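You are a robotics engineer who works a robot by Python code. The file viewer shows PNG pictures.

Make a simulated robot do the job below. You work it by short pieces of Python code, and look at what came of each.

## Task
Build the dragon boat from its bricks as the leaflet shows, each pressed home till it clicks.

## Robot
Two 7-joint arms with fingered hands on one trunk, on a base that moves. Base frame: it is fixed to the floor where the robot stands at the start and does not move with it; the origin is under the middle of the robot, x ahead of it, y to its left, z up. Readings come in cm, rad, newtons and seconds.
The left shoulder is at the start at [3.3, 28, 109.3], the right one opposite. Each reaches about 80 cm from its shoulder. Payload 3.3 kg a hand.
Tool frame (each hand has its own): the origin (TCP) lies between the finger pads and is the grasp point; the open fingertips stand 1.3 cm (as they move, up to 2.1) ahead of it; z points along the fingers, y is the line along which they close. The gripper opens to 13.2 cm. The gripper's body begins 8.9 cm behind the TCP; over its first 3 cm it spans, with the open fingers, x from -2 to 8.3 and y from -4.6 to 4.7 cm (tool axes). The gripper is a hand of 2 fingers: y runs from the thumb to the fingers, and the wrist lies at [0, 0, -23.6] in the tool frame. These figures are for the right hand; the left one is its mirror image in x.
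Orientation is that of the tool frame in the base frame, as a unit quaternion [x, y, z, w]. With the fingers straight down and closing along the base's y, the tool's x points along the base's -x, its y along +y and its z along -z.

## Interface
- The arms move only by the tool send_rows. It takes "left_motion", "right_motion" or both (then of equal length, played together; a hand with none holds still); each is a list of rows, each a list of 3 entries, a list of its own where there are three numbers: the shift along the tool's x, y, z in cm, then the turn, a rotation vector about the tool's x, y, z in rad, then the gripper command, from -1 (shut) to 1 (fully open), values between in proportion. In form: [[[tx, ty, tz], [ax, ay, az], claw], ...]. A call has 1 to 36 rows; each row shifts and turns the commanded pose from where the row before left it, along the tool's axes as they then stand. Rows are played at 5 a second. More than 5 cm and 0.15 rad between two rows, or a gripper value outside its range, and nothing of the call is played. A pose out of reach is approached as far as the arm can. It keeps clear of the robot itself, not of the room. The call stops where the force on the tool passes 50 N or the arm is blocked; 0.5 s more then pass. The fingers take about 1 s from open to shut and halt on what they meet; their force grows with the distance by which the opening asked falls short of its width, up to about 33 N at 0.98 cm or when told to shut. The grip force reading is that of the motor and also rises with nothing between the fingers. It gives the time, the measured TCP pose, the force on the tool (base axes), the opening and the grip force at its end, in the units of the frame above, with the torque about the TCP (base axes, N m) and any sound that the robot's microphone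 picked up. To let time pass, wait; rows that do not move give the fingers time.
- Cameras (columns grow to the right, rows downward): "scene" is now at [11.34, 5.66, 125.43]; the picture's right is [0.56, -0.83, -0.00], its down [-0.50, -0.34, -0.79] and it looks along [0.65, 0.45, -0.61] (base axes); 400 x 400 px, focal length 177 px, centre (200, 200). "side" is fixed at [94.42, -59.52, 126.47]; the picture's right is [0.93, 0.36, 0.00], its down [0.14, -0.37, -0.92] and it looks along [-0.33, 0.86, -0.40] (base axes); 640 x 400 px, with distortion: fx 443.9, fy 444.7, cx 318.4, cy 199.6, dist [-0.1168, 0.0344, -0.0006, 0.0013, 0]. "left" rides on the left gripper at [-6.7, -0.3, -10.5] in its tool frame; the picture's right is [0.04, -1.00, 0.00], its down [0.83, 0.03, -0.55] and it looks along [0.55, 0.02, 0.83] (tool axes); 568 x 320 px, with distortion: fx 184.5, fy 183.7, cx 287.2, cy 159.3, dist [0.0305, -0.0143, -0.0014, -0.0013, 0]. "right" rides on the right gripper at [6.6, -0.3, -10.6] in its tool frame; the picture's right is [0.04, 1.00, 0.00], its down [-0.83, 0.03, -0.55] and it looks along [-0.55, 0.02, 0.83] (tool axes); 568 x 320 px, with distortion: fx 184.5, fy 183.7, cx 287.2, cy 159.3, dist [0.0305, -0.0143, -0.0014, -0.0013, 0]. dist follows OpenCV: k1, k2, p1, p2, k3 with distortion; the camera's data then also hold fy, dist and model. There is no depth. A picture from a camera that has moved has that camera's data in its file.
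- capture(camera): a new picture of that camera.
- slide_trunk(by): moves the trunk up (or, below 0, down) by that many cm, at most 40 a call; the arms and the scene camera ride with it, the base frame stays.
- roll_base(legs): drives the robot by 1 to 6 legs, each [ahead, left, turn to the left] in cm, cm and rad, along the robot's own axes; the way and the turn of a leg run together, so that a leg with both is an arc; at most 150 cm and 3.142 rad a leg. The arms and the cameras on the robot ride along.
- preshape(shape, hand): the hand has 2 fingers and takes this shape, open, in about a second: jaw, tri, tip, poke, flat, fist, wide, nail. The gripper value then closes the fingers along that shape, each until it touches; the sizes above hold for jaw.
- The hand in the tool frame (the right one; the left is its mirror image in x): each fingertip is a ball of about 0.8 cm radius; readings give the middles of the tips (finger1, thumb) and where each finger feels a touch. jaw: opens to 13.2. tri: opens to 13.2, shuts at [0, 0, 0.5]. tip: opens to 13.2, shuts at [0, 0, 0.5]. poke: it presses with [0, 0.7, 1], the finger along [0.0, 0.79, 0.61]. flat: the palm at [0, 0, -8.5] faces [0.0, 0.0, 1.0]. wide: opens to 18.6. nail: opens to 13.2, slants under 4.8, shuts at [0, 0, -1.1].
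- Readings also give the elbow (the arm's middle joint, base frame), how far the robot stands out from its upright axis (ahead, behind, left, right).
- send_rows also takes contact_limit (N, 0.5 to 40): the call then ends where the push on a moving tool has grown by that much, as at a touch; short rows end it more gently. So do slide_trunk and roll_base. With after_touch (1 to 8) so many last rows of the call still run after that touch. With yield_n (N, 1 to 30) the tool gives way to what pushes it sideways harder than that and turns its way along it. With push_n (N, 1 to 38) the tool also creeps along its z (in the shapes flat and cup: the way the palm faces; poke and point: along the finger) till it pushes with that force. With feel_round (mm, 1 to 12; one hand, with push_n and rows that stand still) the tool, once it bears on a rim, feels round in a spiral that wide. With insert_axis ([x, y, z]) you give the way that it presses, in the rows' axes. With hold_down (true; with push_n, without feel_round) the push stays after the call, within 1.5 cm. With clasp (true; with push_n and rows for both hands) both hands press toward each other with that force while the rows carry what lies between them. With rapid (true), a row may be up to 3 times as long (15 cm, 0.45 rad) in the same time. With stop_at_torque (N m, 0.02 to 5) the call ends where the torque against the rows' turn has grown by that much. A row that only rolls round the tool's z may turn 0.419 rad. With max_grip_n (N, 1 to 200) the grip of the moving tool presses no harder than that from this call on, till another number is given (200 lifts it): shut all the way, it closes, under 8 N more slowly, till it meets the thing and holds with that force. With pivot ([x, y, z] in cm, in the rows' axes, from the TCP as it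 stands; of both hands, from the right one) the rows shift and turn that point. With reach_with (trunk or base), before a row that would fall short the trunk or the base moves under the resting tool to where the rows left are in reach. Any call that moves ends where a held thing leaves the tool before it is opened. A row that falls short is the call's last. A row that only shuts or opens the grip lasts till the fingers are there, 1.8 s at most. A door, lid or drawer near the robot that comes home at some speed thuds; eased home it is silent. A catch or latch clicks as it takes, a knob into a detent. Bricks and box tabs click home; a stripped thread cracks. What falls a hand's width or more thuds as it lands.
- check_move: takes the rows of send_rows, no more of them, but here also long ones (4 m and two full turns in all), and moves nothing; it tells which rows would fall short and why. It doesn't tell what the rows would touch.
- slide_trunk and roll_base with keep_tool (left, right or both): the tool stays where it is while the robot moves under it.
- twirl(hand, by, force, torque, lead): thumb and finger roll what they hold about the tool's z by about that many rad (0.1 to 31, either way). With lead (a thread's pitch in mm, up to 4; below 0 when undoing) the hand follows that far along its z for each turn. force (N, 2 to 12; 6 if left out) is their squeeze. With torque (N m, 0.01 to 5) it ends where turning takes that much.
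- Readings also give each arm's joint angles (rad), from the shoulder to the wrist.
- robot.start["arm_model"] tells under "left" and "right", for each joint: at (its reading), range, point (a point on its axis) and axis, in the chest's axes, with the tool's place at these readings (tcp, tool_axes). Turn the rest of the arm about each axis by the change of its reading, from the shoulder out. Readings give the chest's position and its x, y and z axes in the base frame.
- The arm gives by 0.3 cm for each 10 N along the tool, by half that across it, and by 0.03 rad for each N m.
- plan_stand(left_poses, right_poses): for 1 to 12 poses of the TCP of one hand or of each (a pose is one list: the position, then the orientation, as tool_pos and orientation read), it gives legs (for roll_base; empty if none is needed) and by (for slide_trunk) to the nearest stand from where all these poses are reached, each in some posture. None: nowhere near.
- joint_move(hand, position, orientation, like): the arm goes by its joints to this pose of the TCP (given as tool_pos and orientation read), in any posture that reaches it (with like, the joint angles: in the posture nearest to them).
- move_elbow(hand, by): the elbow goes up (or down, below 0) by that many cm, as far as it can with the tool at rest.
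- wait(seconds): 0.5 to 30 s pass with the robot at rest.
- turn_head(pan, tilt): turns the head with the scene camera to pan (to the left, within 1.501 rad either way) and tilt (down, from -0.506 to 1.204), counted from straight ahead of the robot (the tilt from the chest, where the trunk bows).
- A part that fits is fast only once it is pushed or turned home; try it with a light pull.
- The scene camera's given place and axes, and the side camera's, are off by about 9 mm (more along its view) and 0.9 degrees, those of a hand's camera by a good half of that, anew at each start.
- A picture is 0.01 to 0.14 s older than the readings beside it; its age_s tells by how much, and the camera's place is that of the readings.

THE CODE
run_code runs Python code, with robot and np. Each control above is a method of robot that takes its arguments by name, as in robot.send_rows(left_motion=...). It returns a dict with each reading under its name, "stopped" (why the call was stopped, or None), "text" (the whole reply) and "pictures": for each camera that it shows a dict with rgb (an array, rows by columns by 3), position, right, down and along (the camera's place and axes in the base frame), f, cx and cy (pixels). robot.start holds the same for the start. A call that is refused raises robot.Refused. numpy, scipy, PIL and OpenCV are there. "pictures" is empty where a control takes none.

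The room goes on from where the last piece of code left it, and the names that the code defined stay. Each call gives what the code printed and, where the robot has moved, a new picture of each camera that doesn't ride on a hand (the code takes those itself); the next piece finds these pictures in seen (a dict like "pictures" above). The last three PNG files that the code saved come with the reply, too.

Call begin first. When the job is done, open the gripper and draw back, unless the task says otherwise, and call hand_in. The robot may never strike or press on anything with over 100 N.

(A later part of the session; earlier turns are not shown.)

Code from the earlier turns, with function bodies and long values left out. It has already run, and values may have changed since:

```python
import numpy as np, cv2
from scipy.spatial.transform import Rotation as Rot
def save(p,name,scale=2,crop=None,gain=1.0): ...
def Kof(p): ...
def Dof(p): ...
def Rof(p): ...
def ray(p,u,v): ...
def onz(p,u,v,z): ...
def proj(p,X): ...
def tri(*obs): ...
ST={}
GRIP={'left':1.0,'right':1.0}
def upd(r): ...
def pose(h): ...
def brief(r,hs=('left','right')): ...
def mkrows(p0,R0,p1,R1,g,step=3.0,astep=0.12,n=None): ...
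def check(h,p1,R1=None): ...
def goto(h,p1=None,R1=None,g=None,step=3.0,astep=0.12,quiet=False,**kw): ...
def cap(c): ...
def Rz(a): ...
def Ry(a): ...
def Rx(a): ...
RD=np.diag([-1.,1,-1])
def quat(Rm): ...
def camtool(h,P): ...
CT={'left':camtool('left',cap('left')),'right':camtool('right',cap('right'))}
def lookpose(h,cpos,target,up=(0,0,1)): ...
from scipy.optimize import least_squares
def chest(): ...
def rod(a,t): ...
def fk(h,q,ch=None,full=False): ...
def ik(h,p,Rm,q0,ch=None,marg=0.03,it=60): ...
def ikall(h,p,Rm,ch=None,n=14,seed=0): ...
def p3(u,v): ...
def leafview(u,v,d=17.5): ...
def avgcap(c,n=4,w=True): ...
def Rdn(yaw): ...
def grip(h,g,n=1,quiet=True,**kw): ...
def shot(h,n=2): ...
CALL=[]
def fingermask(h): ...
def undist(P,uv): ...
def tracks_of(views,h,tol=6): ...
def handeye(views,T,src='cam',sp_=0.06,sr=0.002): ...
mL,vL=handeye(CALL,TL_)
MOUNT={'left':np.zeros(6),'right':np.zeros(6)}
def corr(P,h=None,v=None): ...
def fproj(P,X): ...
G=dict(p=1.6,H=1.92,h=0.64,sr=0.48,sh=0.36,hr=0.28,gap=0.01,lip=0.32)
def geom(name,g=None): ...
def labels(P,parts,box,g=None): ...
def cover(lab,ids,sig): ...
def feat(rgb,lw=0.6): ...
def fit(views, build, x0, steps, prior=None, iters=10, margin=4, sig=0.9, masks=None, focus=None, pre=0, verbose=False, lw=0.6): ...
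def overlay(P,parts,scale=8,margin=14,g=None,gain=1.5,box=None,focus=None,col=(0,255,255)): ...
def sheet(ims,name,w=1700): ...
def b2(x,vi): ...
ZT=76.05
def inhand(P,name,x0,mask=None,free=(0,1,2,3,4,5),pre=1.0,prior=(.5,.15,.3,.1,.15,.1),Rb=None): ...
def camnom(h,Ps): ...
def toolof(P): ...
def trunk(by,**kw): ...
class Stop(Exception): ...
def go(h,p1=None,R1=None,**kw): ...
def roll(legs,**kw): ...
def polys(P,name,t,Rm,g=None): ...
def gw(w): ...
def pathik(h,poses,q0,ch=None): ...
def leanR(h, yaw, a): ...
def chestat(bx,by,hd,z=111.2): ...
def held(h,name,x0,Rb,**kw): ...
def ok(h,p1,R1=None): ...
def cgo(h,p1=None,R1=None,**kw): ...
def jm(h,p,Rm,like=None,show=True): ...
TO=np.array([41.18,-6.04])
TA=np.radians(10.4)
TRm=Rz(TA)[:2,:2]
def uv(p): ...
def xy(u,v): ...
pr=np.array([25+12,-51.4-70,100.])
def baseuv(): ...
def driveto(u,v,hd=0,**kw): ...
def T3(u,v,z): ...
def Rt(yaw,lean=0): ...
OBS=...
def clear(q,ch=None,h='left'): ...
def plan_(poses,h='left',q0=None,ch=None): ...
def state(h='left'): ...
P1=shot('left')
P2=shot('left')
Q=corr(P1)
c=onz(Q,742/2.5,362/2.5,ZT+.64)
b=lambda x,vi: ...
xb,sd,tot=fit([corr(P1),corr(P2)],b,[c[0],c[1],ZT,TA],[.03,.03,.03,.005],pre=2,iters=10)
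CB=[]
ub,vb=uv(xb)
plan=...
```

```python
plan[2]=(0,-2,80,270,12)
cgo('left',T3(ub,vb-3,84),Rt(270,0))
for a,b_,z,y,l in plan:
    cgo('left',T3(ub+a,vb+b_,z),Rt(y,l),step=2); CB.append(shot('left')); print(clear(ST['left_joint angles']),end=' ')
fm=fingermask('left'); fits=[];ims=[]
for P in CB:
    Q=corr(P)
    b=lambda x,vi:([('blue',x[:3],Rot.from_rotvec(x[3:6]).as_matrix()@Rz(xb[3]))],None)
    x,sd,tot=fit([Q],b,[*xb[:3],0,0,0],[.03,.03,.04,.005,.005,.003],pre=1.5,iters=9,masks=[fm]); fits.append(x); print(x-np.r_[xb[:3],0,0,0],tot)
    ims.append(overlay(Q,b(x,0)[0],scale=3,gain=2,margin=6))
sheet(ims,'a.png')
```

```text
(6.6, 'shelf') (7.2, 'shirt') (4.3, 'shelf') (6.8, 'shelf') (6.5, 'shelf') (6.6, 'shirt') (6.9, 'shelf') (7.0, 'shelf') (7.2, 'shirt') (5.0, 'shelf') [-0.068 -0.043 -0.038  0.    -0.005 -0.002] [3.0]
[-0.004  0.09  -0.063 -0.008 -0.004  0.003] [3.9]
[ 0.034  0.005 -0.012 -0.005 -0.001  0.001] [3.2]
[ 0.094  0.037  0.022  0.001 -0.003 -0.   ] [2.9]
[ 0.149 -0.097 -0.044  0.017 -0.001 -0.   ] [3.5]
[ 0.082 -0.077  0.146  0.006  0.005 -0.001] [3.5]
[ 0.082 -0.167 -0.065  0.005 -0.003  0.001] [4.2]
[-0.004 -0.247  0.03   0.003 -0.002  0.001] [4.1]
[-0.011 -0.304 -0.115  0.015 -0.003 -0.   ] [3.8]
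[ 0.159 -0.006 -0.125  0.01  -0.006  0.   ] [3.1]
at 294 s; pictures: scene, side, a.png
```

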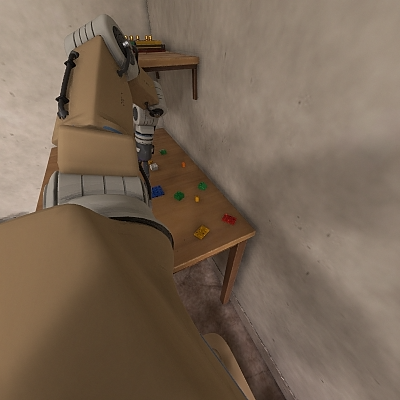

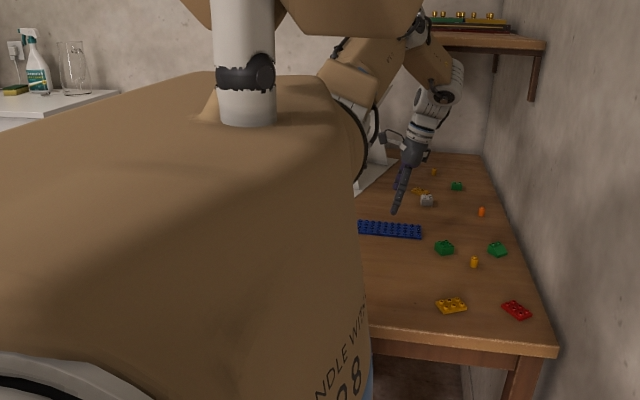

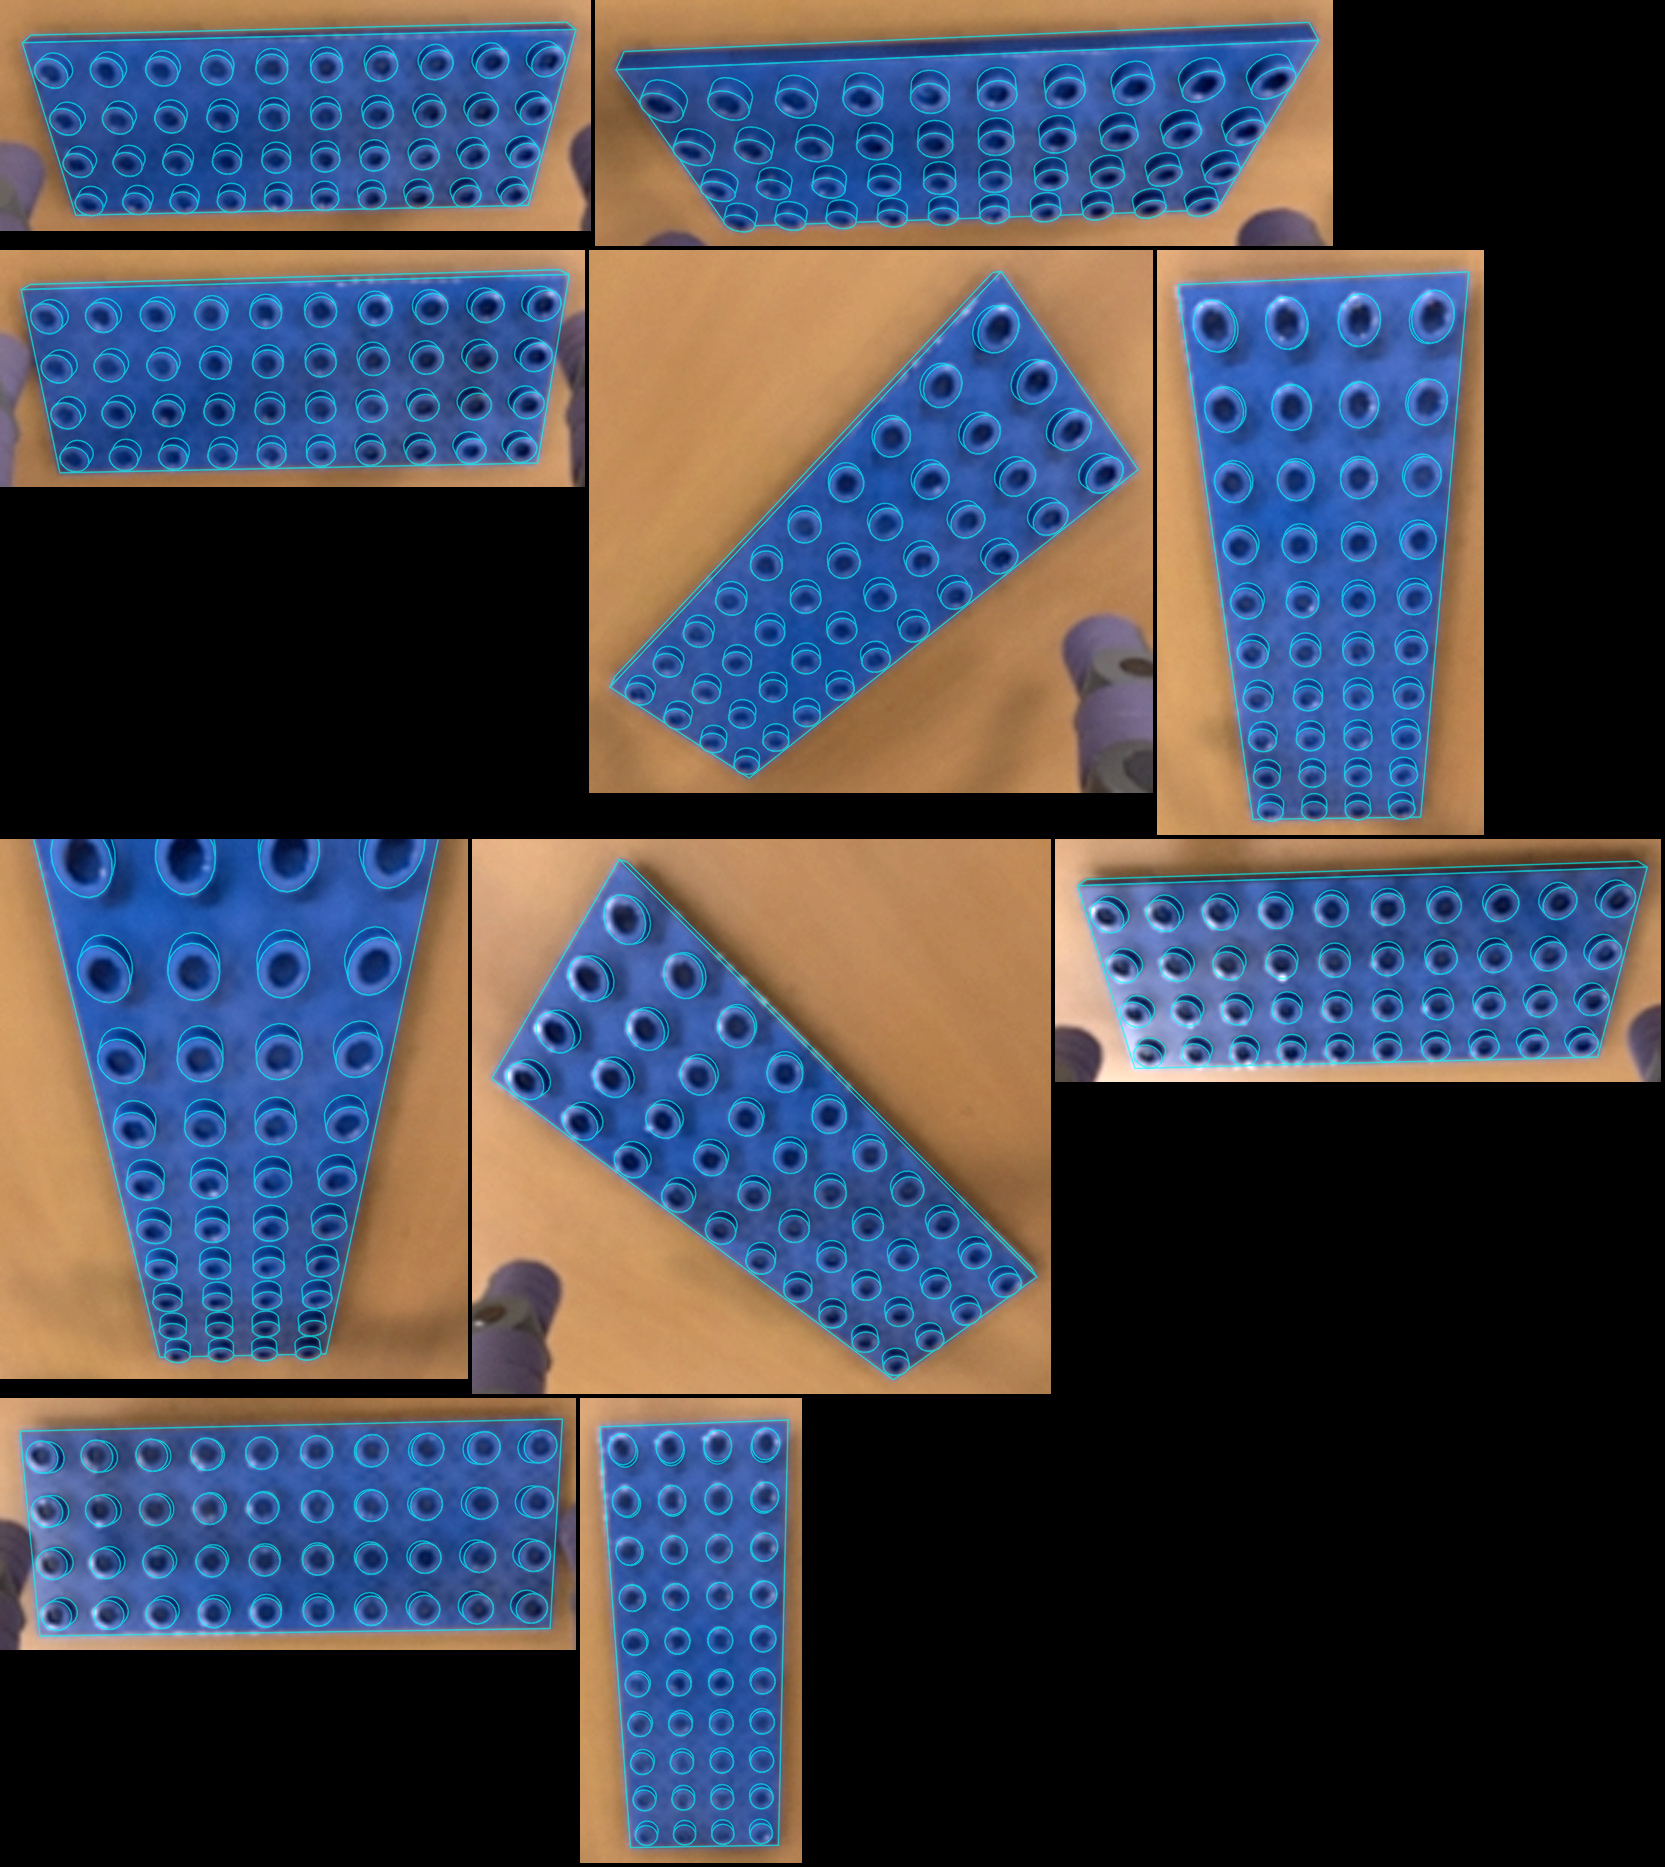

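```python
CT['left']=camnom('left',CALL+CB+[P1,P2]); print(CT['left'][0])
# plate position in the camera frame per view
meas=[Rof(corr(P)).T@(f[:3]-corr(P)['position']) for P,f in zip(CB,fits)]
def solve(src):
    def res(x):
        out=[]
        for P,m in zip(CB,meas):
            B=Rot.from_matrix(Rof(P)).as_matrix()
            pc={'cam':P['position'],'tool':P['tp']+P['tR']@CT['left'][0],'avg':(P['position']+P['tp']+P['tR']@CT['left'][0])/2}[src]
            out+=list((pc+B@x[:3]+B@Rot.from_rotvec(x[3:6]).as_matrix()@m*x[9]-x[6:9])/0.06)
        return np.r_[out,(x[:3]-mL[:3])/[.05,.08,.15],(x[3:6]-mL[3:])/[.001,.002,.003],(x[9]-1)/0.004]
    s=least_squares(res,np.r_[mL,xb[:3],1]); print(src,s.x,'rms',np.sqrt(np.mean(s.fun[:30]**2))*0.06); return s.x
sols={s:solve(s) for s in('cam','tool','avg')}
VB=[]
for P,f in zip(CB,fits):
    Q=corr(P); Rf=Rot.from_rotvec(f[3:]).as_matrix(); Q['position']=xb[:3]+Rf.T@(Q['position']-f[:3]); Q['right'],Q['down'],Q['along']=(Rf.T@Rof(Q)).T; VB.append(Q)
def b2(x,vi):
    g=dict(G);g.update(h=x[0],sr=x[1],sh=x[2],hr=x[3],gap=x[4]);return [('blue',xb[:3]+[0,0,x[5]+.64-x[0]],Rz(xb[3]))],g
print(fit([VB[i] for i in(0,1,3,6,7)],b2,[.64,.46,.45,.31,.02,0],[.04,.02,.04,.02,.02,.03],iters=8,masks=[fm]*5))
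```

```text
[ -6.652  -0.248 -10.572]
cam [-0.251 -0.395 -1.064  0.001 -0.001 -0.004 75.175 36.316 76.001  0.999] rms 0.04903572069917989
tool [-0.239 -0.423 -0.989  0.001 -0.001 -0.004 75.162 36.444 75.877  0.999] rms 0.06225463202217456
avg [-0.245 -0.409 -1.027  0.001 -0.001 -0.004 75.168 36.38  75.939  0.999] rms 0.04985483168101156
(array([ 0.564,  0.451,  0.454,  0.295,  0.021, -0.012]), array([0.006, 0.002, 0.004, 0.003, 0.002, 0.003]), [3.0, 3.8, 2.9, 4.2, 4.1])
at 294 s; pictures: none, as the robot has not moved
```

```python
MOUNT['left']=np.array([-0.248,-0.402,-1.04,0.001,-0.001,-0.004]); ZT=75.97; G.update(sr=0.455,sh=0.45,hr=0.30,h=0.62)
def corr(P,h=None,v=None):
    h=h or P['hand']; m=MOUNT[h]; Q=dict(P); B=Rot.from_matrix(Rof(P)).as_matrix()
    Q['position']=camavg(P)+B@m[:3]; Q['right'],Q['down'],Q['along']=(B@Rot.from_rotvec(m[3:]).as_matrix()).T; return Q
def camavg(P): return 0.6*np.array(P['position'])+0.4*(P['tp']+P['tR']@CT[P['hand']][0])
def toolof(P):
    t,Rm=CT[P['hand']]; tR=Rot.from_matrix(Rof(P)@Rm.T).as_matrix(); return camavg(P)-tR@t,tR
BLUE=np.array([75.17,36.35,ZT,xb[3]])
pl=[(T3(42,30,86),Rt(135,0)),(T3(58,14,86),Rt(90,-30)),(T3(50,20,84),Rt(90,-35))]
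plan_(pl)
```

```text
[42. 30.] 86.0 e 0.01 m 0.32 [ 0.31  2.25 -1.1   1.78 -0.7   0.5  -0.82] (8.6, 'shelf')
[58. 14.] 86.0 e 0.01 m 0.51 [-0.31  2.05 -0.27  1.59 -0.73  0.95 -1.27] (8.0, 'wall')
[50. 20.] 84.0 e 0.01 m 0.58 [-0.22  1.99 -0.64  1.4  -0.69  1.15 -1.58] (8.6, 'shelf')
at 294 s; pictures: none, as the robot has not moved
```

```python
cgo('left',*pl[0])
cgo('left',T3(46,24,85),Rt(90,-20)); state(); Pa=shot('left')
cgo('left',T3(56,17,85),Rt(80,-20)); state(); Pb=shot('left')
save(Pa,'a.png',2.5,gain=1.3);save(Pb,'b.png',2.5,gain=1.3)
```

```text
uv [45.99 23.98] 84.9 q [-0.068, 2.222, -1.007, 1.653, -0.321, 0.913, -1.396] clear (8.1, 'shelf') w 13.19
uv [56.09 16.98] 85.17 q [-0.358, 2.283, -0.511, 1.702, -0.374, 0.864, -1.26] clear (9.3, 'wall') w 13.19
at 300 s; pictures: scene, side, a.png, b.png
```

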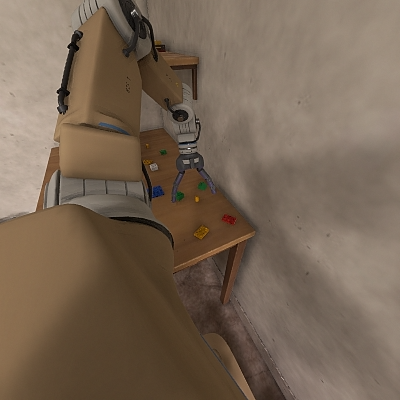

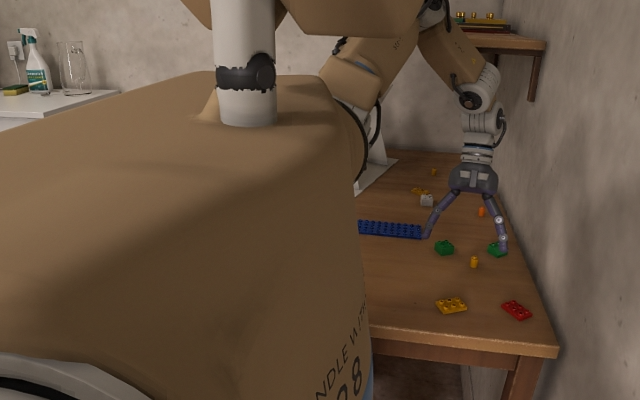

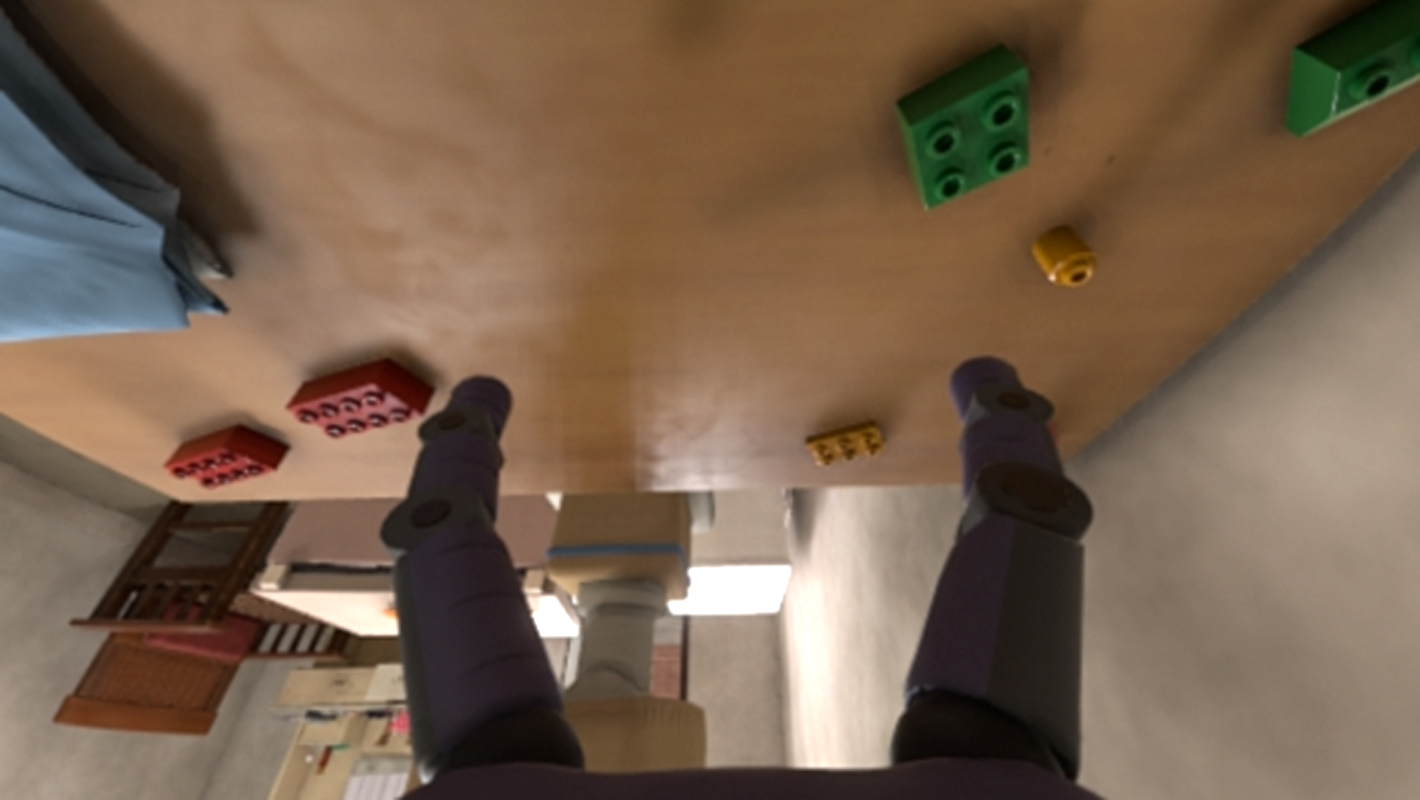

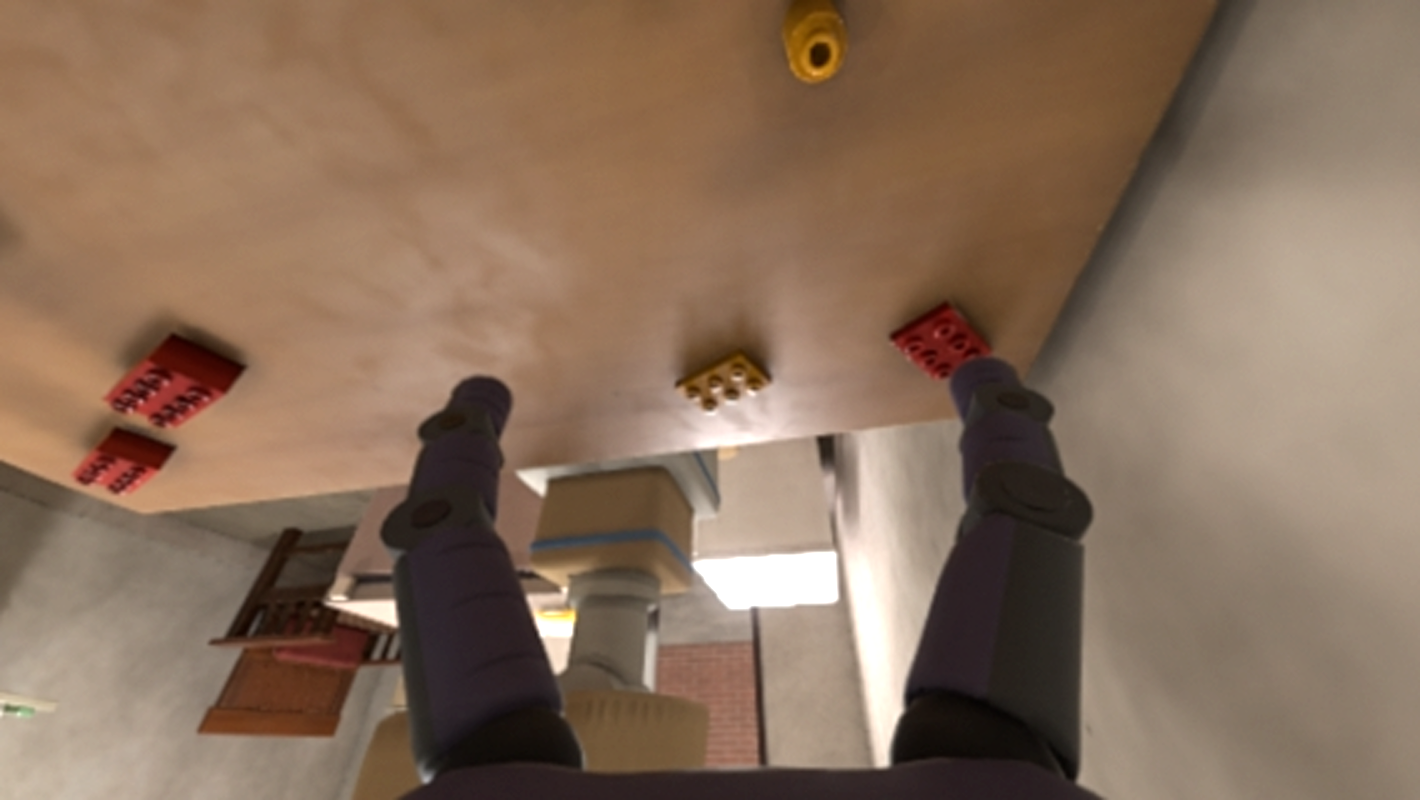

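```python
A,B=corr(Pa),corr(Pb); bu=baseuv()[0]
def t2(a,b):
    X,e=tri((A,a[0]/2.5,a[1]/2.5),(B,b[0]/2.5,b[1]/2.5)); return (uv(X)-bu).round(1),round(X[2],1),e
print('stripe rear',t2((549,555),(531,547)),'stripe front',t2((680,550),(655,535)))
print('chest',t2((670,700),(630,692)))
def onv(P,px,v):
    o,d=ray(P,px[0]/2.5,px[1]/2.5); n=np.r_[TRm[:,1],0]; t=(v-uv(o)[1])/(d@n); X=o+d*t; return (uv(X)-bu).round(1),round(X[2],1)
for dv in(12,15,20): print(dv,'chest bottom',onv(A,(640,699),bu[1]+dv),'box top',onv(A,(610,578),bu[1]+dv-3),'white box',onv(B,(600,462),bu[1]+dv))
Rr=robot.start['pictures']['side']
for px in[(0,232),(60,215),(115,180),(121,172)]:
    o,d=ray(Rr,*px); print(px,[(o+d*(y-o[1])/d[1]).round(0) for y in(-20,0,20)])
```

```text
stripe rear (array([-8.2,  9.1]), np.float64(72.4), [0.06, 0.06]) stripe front (array([ 9.5, 11.1]), np.float64(72.9), [0.08, 0.08])
chest (array([ 9.6, 15.1]), np.float64(89.3), [0.02, 0.02])
12 chest bottom (array([ 6., 12.]), np.float64(88.9)) box top (array([0.3, 9. ]), np.float64(75.6)) white box (array([ 1.2, 12. ]), np.float64(62.4))
15 chest bottom (array([ 6.6, 15. ]), np.float64(89.1)) box top (array([ 1.1, 12. ]), np.float64(76.4)) white box (array([ 2.7, 15. ]), np.float64(64.2))
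20 chest bottom (array([ 7.4, 20. ]), np.float64(89.5)) box top (array([ 2.4, 17. ]), np.float64(77.8)) white box (array([ 5.4, 20. ]), np.float64(67.2))
(0, 232) [array([ 22., -20.,  93.]), array([-15.,   0.,  76.]), array([-52.,  20.,  59.])]
(60, 215) [array([ 39., -20.,  99.]), array([10.,  0., 86.]), array([-18.,  20.,  72.])]
(115, 180) [array([ 51., -20., 107.]), array([29.,  0., 96.]), array([ 8., 20., 86.])]
(121, 172) [array([ 53., -20., 108.]), array([31.,  0., 98.]), array([10., 20., 89.])]
at 300 s; pictures: none, as the robot has not moved
```

```python
cgo('right',None,Rdn(100.4)); Pr=avgcap('right',2); save(Pr,'a.png',2.5,gain=1.5)
pr_=pose('right')[0]
print(uv(pr_),pr_,ST['right_joint angles'])
```

```text
[  42.167 -105.119] [ 101.63 -101.82  100.14] [0.052, 2.541, -1.141, 1.511, -0.469, 1.023, -1.614]
at 304 s; pictures: scene, side, a.png
```

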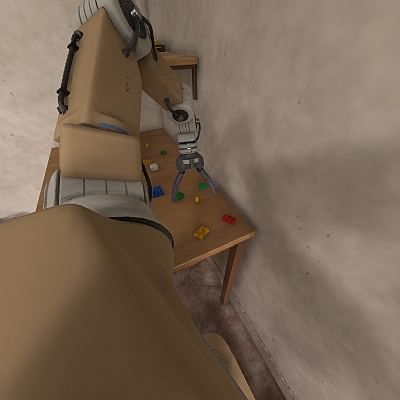

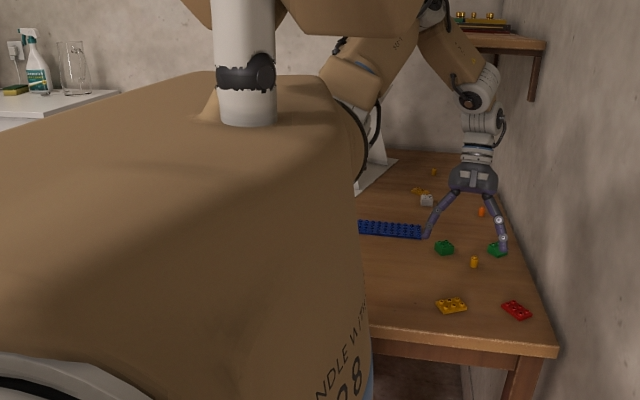

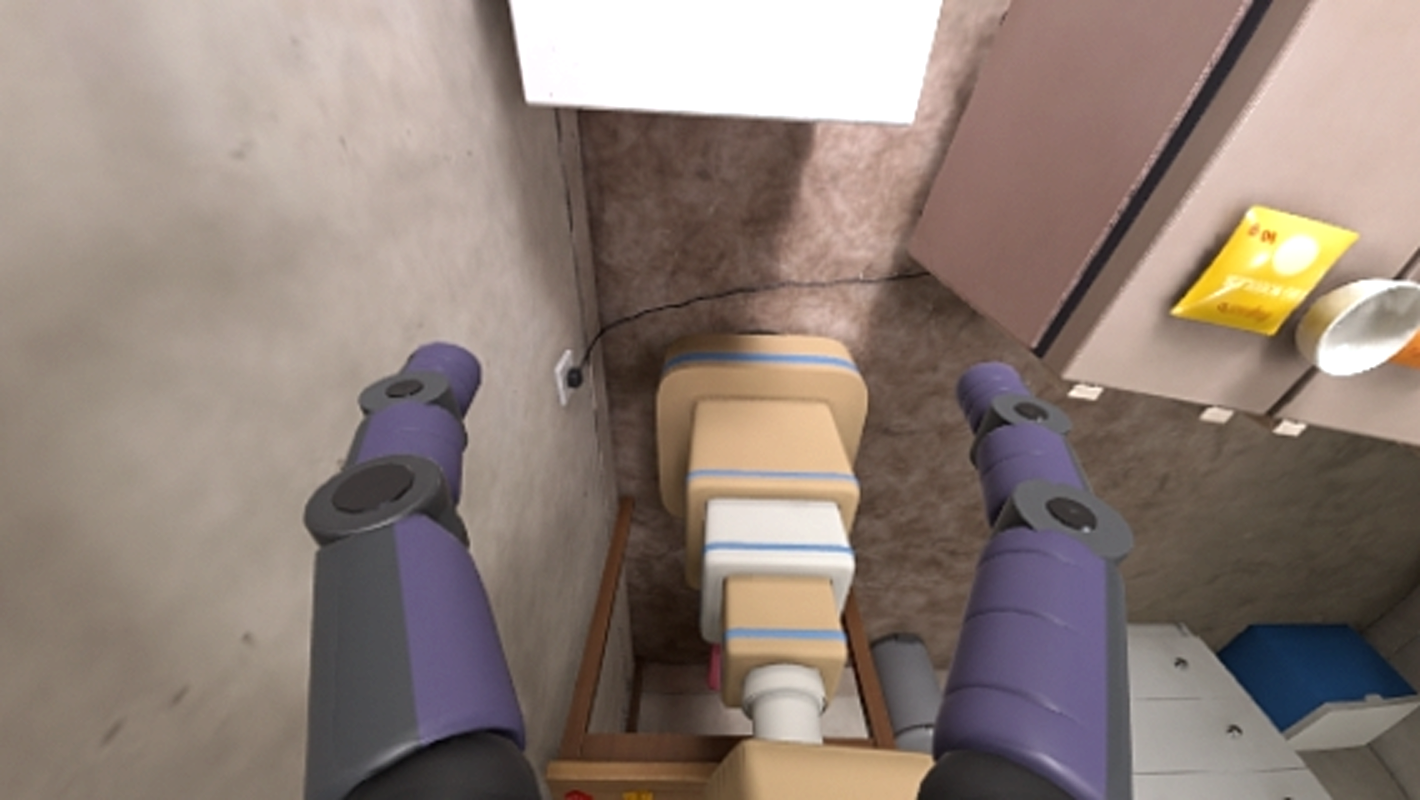

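```python
f=lambda u,v,z:uv(onz(Pr,u/2.5,v/2.5,z)).round(1)
print('base',bu,[f(657,410,z) for z in(15,20,25)],[f(868,400,z) for z in(15,20,25)],f(760,336,3))
print('far leg foot',f(622,498,0),f(633,500,0),'wall foot',f(597,330,0))
def onv2(P,px,v):
    o,d=ray(P,px[0]/2.5,px[1]/2.5); n=np.r_[TRm[:,1],0]; t=(v-uv(o)[1])/(d@n); X=o+d*t; return uv(X).round(1),round(X[2],1)
print('far leg top',onv2(Pr,(584,735),2),onv2(Pr,(563,735),2),'near leg top',onv2(Pr,(873,738),2),onv2(Pr,(892,738),2),'near leg mid',onv2(Pr,(845,620),2),'top',onv2(Pr,(548,765),0))
print('cable',[f(u,v,0) for u,v in[(603,330),(700,298),(780,285),(880,280)]])
```

```text
base [ 29.815 -35.648] [array([ 55.1, -44.6]), array([ 54.4, -48.1]), array([ 53.7, -51.6])] [array([  2.5, -49.5]), array([  4.6, -52.8]), array([  6.7, -56. ])] [ 29.4 -60.4]
far leg foot [70.   2.5] [66.4  3.3] wall foot [ 71.7 -59.1]
far leg top (array([66.,  2.]), np.float64(68.1)) (array([70.4,  2. ]), np.float64(68.2)) near leg top (array([5., 2.]), np.float64(68.1)) (array([1., 2.]), np.float64(68.0)) near leg mid (array([4.8, 2. ]), np.float64(41.8)) top (array([71.4, -0. ]), np.float64(74.0))
cable [array([ 70.2, -59.1]), array([ 45. , -68.9]), array([ 25.4, -73. ]), array([  1., -75.])]
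at 304 s; pictures: none, as the robot has not moved
```

```python
print('freezer',f(910,255,0),[ (z,f(1062,378,z)) for z in(60,70,80)])
OBS['wall']=([72.5,-300,0],[99,300,300])
cgo('right',pose('right')[0]+[0,0,4],Rdn(40))
cgo('left',T3(50,20,87),Rt(150,0)); state()
driveto(4,-36); state()
PART={}
def locate(name,guess,yaws,Ps=None,pre=2.0,mask=None,show=True,others=()):
    Ps=Ps or [shot('left')]; Qs=[corr(P) for P in Ps]
    b=lambda x,vi:([(name,np.r_[x[:2],ZT],Rz(x[2]))],None); best=None
    for y in yaws:
        x,sd,tot=fit(Qs,b,[*guess[:2],y],[.03,.03,.012],prior=[2,2,1],pre=pre,iters=12,masks=[mask]*len(Qs))
        if best is None or sum(tot)<best[0]: best=(sum(tot),x)
    x=best[1]; PART[name]=x; print(name,x,'uv',uv(x),'yawT',round(np.degrees(x[2]-TA),1),'res',best[0])
    if show: sheet([overlay(Q,b(x,0)[0],scale=6,margin=16) for Q in Qs],'loc.png')
    return x
g=onz(A,360/2.5,398/2.5,ZT+1.5); print(uv(g))
cgo('left',np.r_[g[:2],84],Rt(200,0),g=gw(6)); state()
x=locate('red1',g,[np.radians(33)])
```

```text
freezer [ -4.6 -81.3] [(60, array([ -2.5, -83. ])), (70, array([  6.4, -88.7])), (80, array([ 15.3, -94.4]))]
uv [50.11 19.99] 86.99 q [0.065, 2.353, -0.705, 2.093, -0.635, 0.4, -0.112] clear (16.2, 'wall') w 13.19
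roll [51.61, -40.67, 0.179] None []
base uv (array([  4.007, -35.944]), np.float64(-0.14405546715826498)) stands out [28.0, 30.4, 63.3, 77.4]
uv [24.3  19.85] 87.0 q [0.066, 2.353, -0.707, 2.094, -0.635, 0.398, -0.113] clear (10.2, 'shirt') w 13.19
[25.959 15.079]
uv [26.01 14.96] 84.04 q [-0.012, 2.236, -0.506, 2.213, -0.742, 0.234, 0.934] clear (7.6, 'shirt') w 5.88
red1 [63.54  12.655  0.485] uv [25.367 14.351] yawT 17.4 res 3.0
at 314 s; pictures: scene, side, loc.png
```

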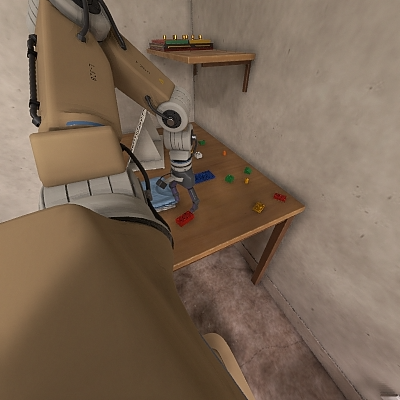

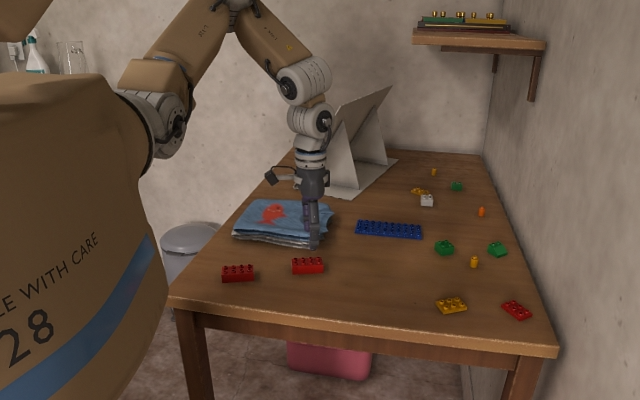

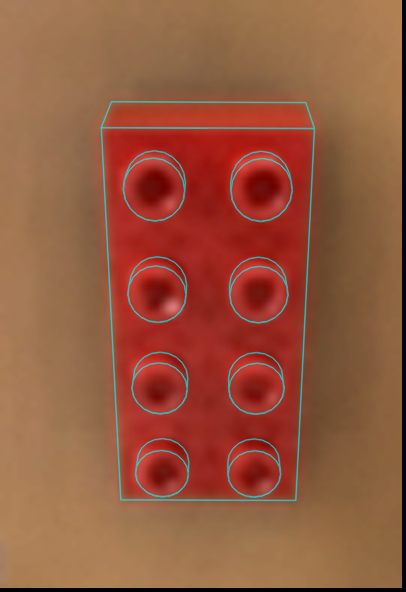

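```python
RB=np.diag([1.,-1,-1])
def Rtool(psi): return Rz(psi+np.pi)@RD
def inhand2(P,name,x0,prior,Rb=RB,mask=None,pre=0.8,iters=12):
    Q=corr(P); tp,tR=toolof(P)
    b=lambda x,vi:([(name,tp+tR@x[:3],tR@Rot.from_rotvec(x[3:]).as_matrix()@Rb)],None)
    x,sd,tot=fit([Q],b,x0,[.03,.03,.05,.015,.015,.01],prior=prior,pre=pre,iters=iters,masks=[mask])
    return x,overlay(Q,b(x,0)[0],scale=6)
def approach(name,gx=0,gh=1.2,w=5.0,tipz=0.42,hov=3,mask=None):
    x=PART[name]; Rm=Rtool(x[2]); pg=np.r_[x[:2],ZT+gh+tipz]+Rm[:,0]*gx
    cgo('left',pg+[0,0,hov],Rm,g=gw(w),step=1.5)
    x=locate(name,x,[x[2]],pre=0.8,show=False,mask=mask); Rm=Rtool(x[2]); pg=np.r_[x[:2],ZT+gh+tipz]+Rm[:,0]*gx
    cgo('left',pg,Rm,step=0.5,contact_limit=3)
    return pg,Rm
def close(w,f=15):
    grip('left',gw(w+0.4),2); r=grip('left',-1,3,max_grip_n=f); print('closed w',r['left_width'],'gf',r['left_grip_force'],r['left_fingertips'],r.get('left_touch'),'F',r['left_ft_force'])
    if r['stopped']: raise Stop(r['stopped'])
pg,Rm=approach('red1')
close(3.2,15)
Pc=shot('left'); tp,tR=toolof(Pc); x0=np.r_[tR.T@(np.r_[PART['red1'][:2],ZT]-tp),0,0,0]; print('expected',x0,'tp',tp,pg)
h0,im0=inhand2(Pc,'red1',x0,[.3,.3,.3,.05,.05,.05]); print(h0)
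go('left',pg+[0,0,2],Rm,step=0.5)
Pl=shot('left'); h1,im1=inhand2(Pl,'red1',h0,[.3,.3,.3,.05,.05,.05]); print(h1); sheet([im0,im1],'a.png')
```

```text
red1 [63.536 12.667  0.481] uv [25.366 14.364] yawT 17.2 res 3.5
closed w 2.63 gf 15.1 [[-0.02, 2.2, 0.57], [-0.02, -2.14, 0.43]] [[0.03, 1.68, 0.49], [-0.05, -1.5, 0.4]] F [0.3, 0.2, 0.0]
expected [0.019 0.173 1.499 0.    0.    0.   ] tp [63.44  12.807 77.469] [63.536 12.667 77.59 ]
[ 0.065  0.095  1.595  0.003  0.015 -0.007]
[ 0.056  0.09   1.6    0.004  0.006 -0.006]
at 322 s; pictures: scene, side, a.png
```

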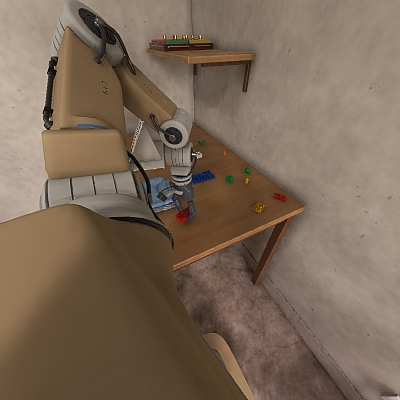

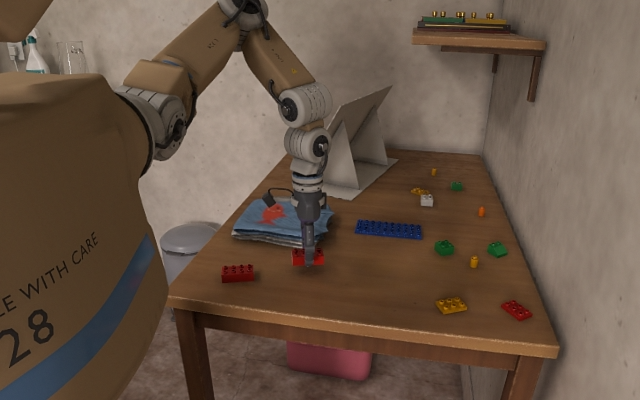

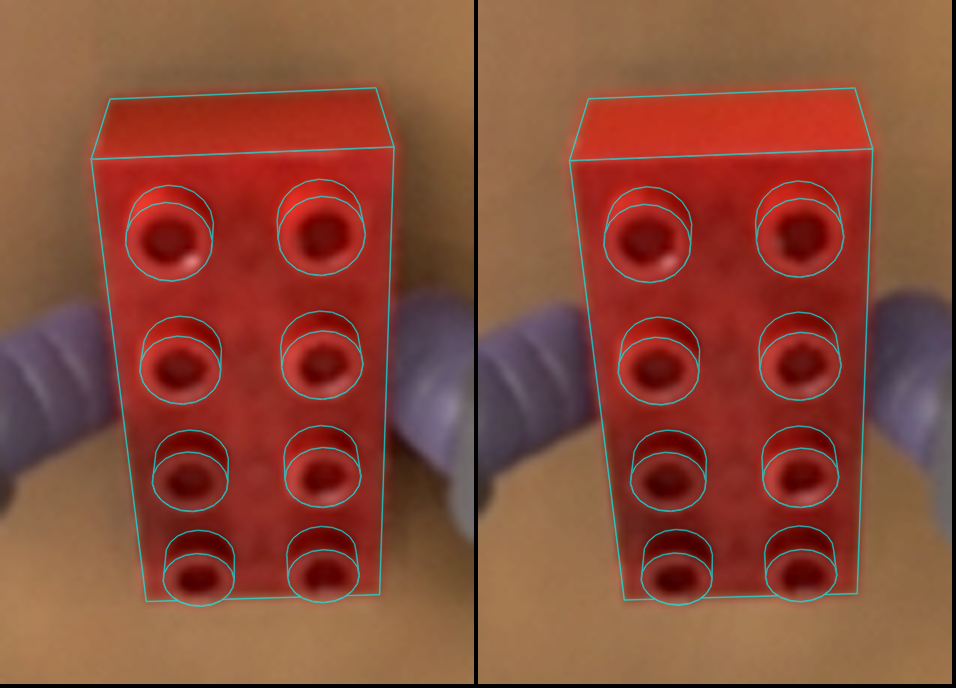

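```python
def fmask(grow=3):
    ft=np.array(ST['left_fingertips']); y=(ft[0,1]-ft[1,1])/2; d=(y-2.42)*13.8; nail=ft[:,2].mean()<-0.3
    m=np.full((320,568),255,np.uint8)
    if not nail: ch=[[(260-d,158,11),(232-d,167,13),(194-d*.5,202,21),(200,295,32)],[(324+d,157,12),(343+d,169,15),(390+d*.5,197,23),(390,292,32)]]
    else: ch=[[(258-d,170,12),(224-d,177,15),(176-d*.5,210,23),(190,295,34)],[(326+d,170,13),(360+d,171,16),(408+d*.5,205,25),(400,292,34)]]
    for c in ch:
        for a,b in zip(c[:-1],c[1:]):
            for t in np.linspace(0,1,12):
                p=np.array(a)*(1-t)+np.array(b)*t; cv2.circle(m,(int(p[0]),int(p[1])),int(p[2]+grow),0,-1)
    m[296:,120:460]=0
    return m
def slots():
    h,H=G['h'],G['H']
    return dict(blue=(0,0,0),red1=(3.2,0,h),red2=(-3.2,0,h),yp1=(5.6,0,h+H),yp2=(-5.6,0,h+H),white=(0,0,h+H),g1=(4.8,0,2*h+H),g2=(-6.4,0,2*h+H),rp=(5.6,0,2*h+2*H),cone=(-7.2,-0.8,2*h+2*H),g3=(5.6,0,3*h+2*H),yc1=(4.0,0.8,3*h+3*H),yc2=(4.0,-0.8,3*h+3*H))
BUILT=['blue']; BOAT=BLUE.copy()
def boatparts(Q,xb,names=None,Rx_=None):
    Rm=Rz(xb[3]) if Rx_ is None else Rx_@Rz(xb[3]); sl=slots(); cam=Rm.T@(Q['position']-xb[:3])
    ns=sorted(names or BUILT,key=lambda n:(round(sl[n][2],2),-np.linalg.norm(np.array(sl[n][:2])-cam[:2])))
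    return [(n,xb[:3]+Rm@np.array(sl[n],float),Rm) for n in ns]
def heldpart(P,name,hx,Rb=RB):
    tp,tR=toolof(P); return (name,tp+tR@hx[:3],tR@Rot.from_rotvec(hx[3:]).as_matrix()@Rb)
def fitboat(P,hp=None,mask=None,pre=1.0,x0=None,zs=0.06):
    Q=corr(P); n=len(BUILT); x0=BOAT.copy() if x0 is None else x0.copy(); x0[2]=ZT
    b=lambda x,vi:(boatparts(Q,x)+([hp] if hp else []),None)
    x,sd,tot=fit([Q],b,x0,[.025,.025,.04,.004],prior=[1,1,zs,.2],pre=pre,iters=10,masks=[mask],focus=list(range(n)))
    return x,b(x,0)[0],tot
def maskview(P,m):
    Q=corr(P); Q['rgb']=(P['rgb']*np.where(m>0,1,0.55)[...,None]).astype(np.uint8); return Q
def measure(name,hx,Rb=RB,pre=1.0,refit=True,zp=0.05,png='m.png',scale=5):
    global BOAT
    P=shot('left'); m=fmask(); Q=corr(P); hp=heldpart(P,name,hx,Rb)
    xb,parts,tot=fitboat(P,hp,m,pre)
    if refit:
        b=lambda x,vi:(boatparts(Q,xb)+[heldpart(P,name,x,Rb)],None)
        hx,sd,t2=fit([Q],b,hx,[.025,.025,.05,.015,.015,.01],prior=[.2,.2,zp,.03,.06,.06],pre=0,iters=8,masks=[m],focus=[-1]); hp=heldpart(P,name,hx,Rb)
    BOAT=xb; Rm=Rz(xb[3]); d=Rm.T@(hp[1]-xb[:3])-np.array(slots()[name]); rv=Rot.from_matrix(Rm.T@hp[2]).as_rotvec()
    print(name,'offset from slot',d,'rot',rv,'| boat',xb,'| in hand',hx,tot)
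    sheet([overlay(maskview(P,m),boatparts(Q,xb)+[hp],scale=scale,margin=8)],png)
    return d,rv,hx,P
def rel(dp,rv=(0,0,0),about=None,n=None,step=0.5,g=None,**kw):
    # shift (boat axes) and turn (boat axes) of a point given in tool axes
    p,Rm=pose('left'); Rb_=Rz(BOAT[3]); dR=Rot.from_rotvec(Rb_@np.array(rv,float)).as_matrix(); a=np.zeros(3) if about is None else Rm@np.array(about[:3])
    p1=p+Rb_@np.array(dp,float)+a-dR@a
    if g is not None: GRIP['left']=g
    rows=mkrows(p,Rm,p1,dR@Rm,GRIP['left'],step=step,astep=0.05,n=n)
    r=upd(robot.send_rows(left_motion=rows,**kw))
    if r['stopped'] or 'heard' in r['text']: brief(r,('left',))
    return r
def over(name,hx,up,Rb=RB,extra=np.eye(3)):
    Rp=Rz(BOAT[3])@extra; Rm=Rp@(Rot.from_rotvec(hx[3:]).as_matrix()@Rb).T
    return BOAT[:3]+Rz(BOAT[3])@np.array(slots()[name])+[0,0,up]-Rm@hx[:3],Rm
hx=h1.copy()
p,Rm=over('red1',hx,2.0); plan_([(p,Rm)])
go('left',T3(32,17,81),None,step=1.5,astep=0.06)
driveto(14,-33)
cgo('left',p,Rm,step=1.5,astep=0.06); state()
d,rv,hx,P=measure('red1',hx)
```

```text
[44.2 35.6] 80.2 e 4.0 m 0.03 [-1.12  2.32 -0.35  0.81  0.13  1.    0.78] (9.6, 'shelf')
roll [60.76, -35.73, 0.183] None []
base uv (array([ 13.899, -32.737]), np.float64(0.08512765089406452)) stands out [33.2, 29.0, 59.6, 77.4]
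uv [44.16 35.54] 80.18 q [-0.799, 2.149, -0.218, 1.14, -0.539, 0.754, 0.206] clear (7.7, 'shelf') w 2.62
red1 offset from slot [ 0.043 -0.005  2.163] rot [ 0.006 -0.003 -0.007] | boat [75.086 36.264 75.873  0.176] | in hand [-0.007  0.1    1.499  0.006  0.004 -0.004] [4.1]
at 329 s; pictures: scene, side, m.png
```

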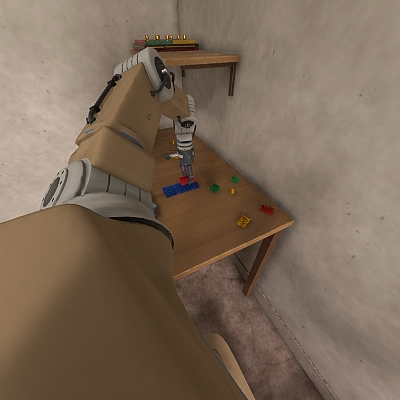

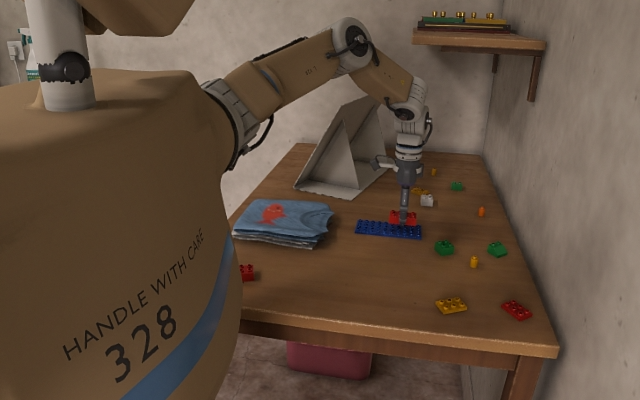

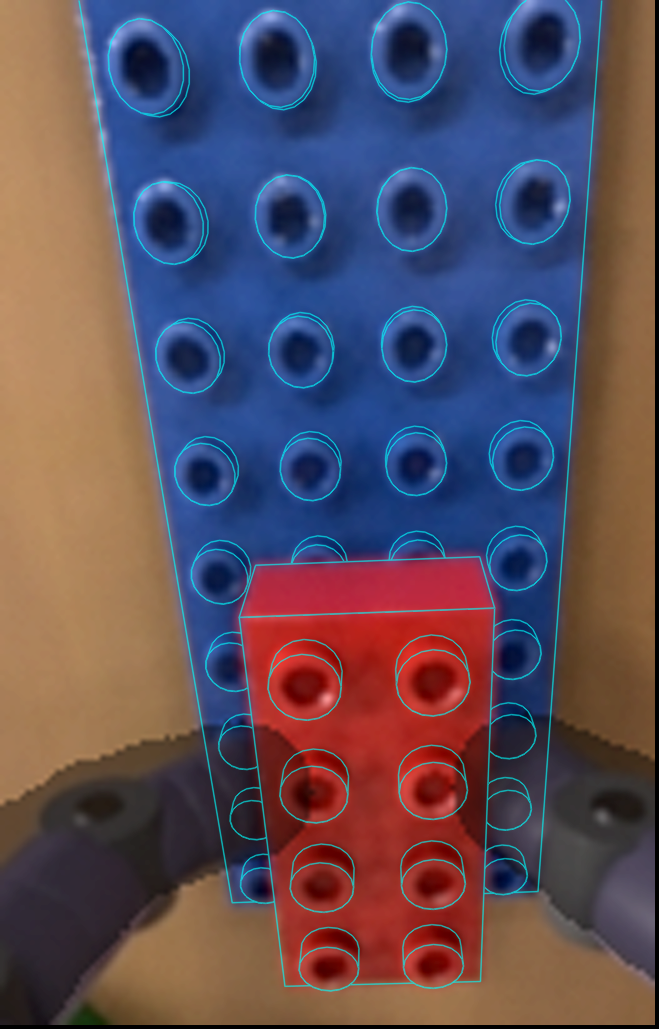

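```python
hx[:3]=(hx[:3]+h1[:3])/2
r=rel([-d[0]-0.03,-d[1],0.7-d[2]],-rv*[0,0,1],about=hx)
d,rv,hx,P=measure('red1',hx,pre=0.5,zp=0.01)
r=rel([-d[0],-d[1],0],-rv*[0,0,1],about=hx,n=2)
r=rel([0,0,-1.0],step=0.05,contact_limit=3)
d,rv,hx,P=measure('red1',hx,pre=0.5,zp=0.01); print(ST['left_ft_force'],ST['left_touch'])
```

```text
red1 offset from slot [ 0.039 -0.07   0.64 ] rot [ 0.005 -0.005  0.002] | boat [75.108 36.33  75.92   0.176] | in hand [ 0.02   0.096  1.534  0.007  0.01  -0.005] [4.7]
t=333.3 stopped=stopped in row 7 (left hand): the force on the tool changed by as much as was asked; the commanded pose now lies on the row's line, as far along as the tool got
  left p=[78.21, 37.02, 78.4] q=[0.996, 0.086, -0.002, 0.0] F=[0.7, -0.5, 1.4] T=[-0.02, 0.02, -0.03] w=2.62 gf=15.3
  | left_touch: [[0.07, 1.75, 0.49], [-0.02, -1.64, 0.55]]
  | left joints allow a turn about the tool's z of: [4.189, -3.316]
  | stopped in row 7 (left hand): the force on the tool changed by as much as was asked; the commanded pose now lies on the row's line, as far along as the tool got
red1 offset from slot [0.082 0.002 0.395] rot [ 0.015 -0.021  0.   ] | boat [75.046 36.446 75.883  0.175] | in hand [ 0.032  0.084  1.523  0.014  0.025 -0.002] [4.7]
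[-1.0, 0.9, 1.4] [[0.01, 1.7, 0.41], [-0.02, -1.65, 0.45]]
at 334 s; pictures: scene, side, m.png
```

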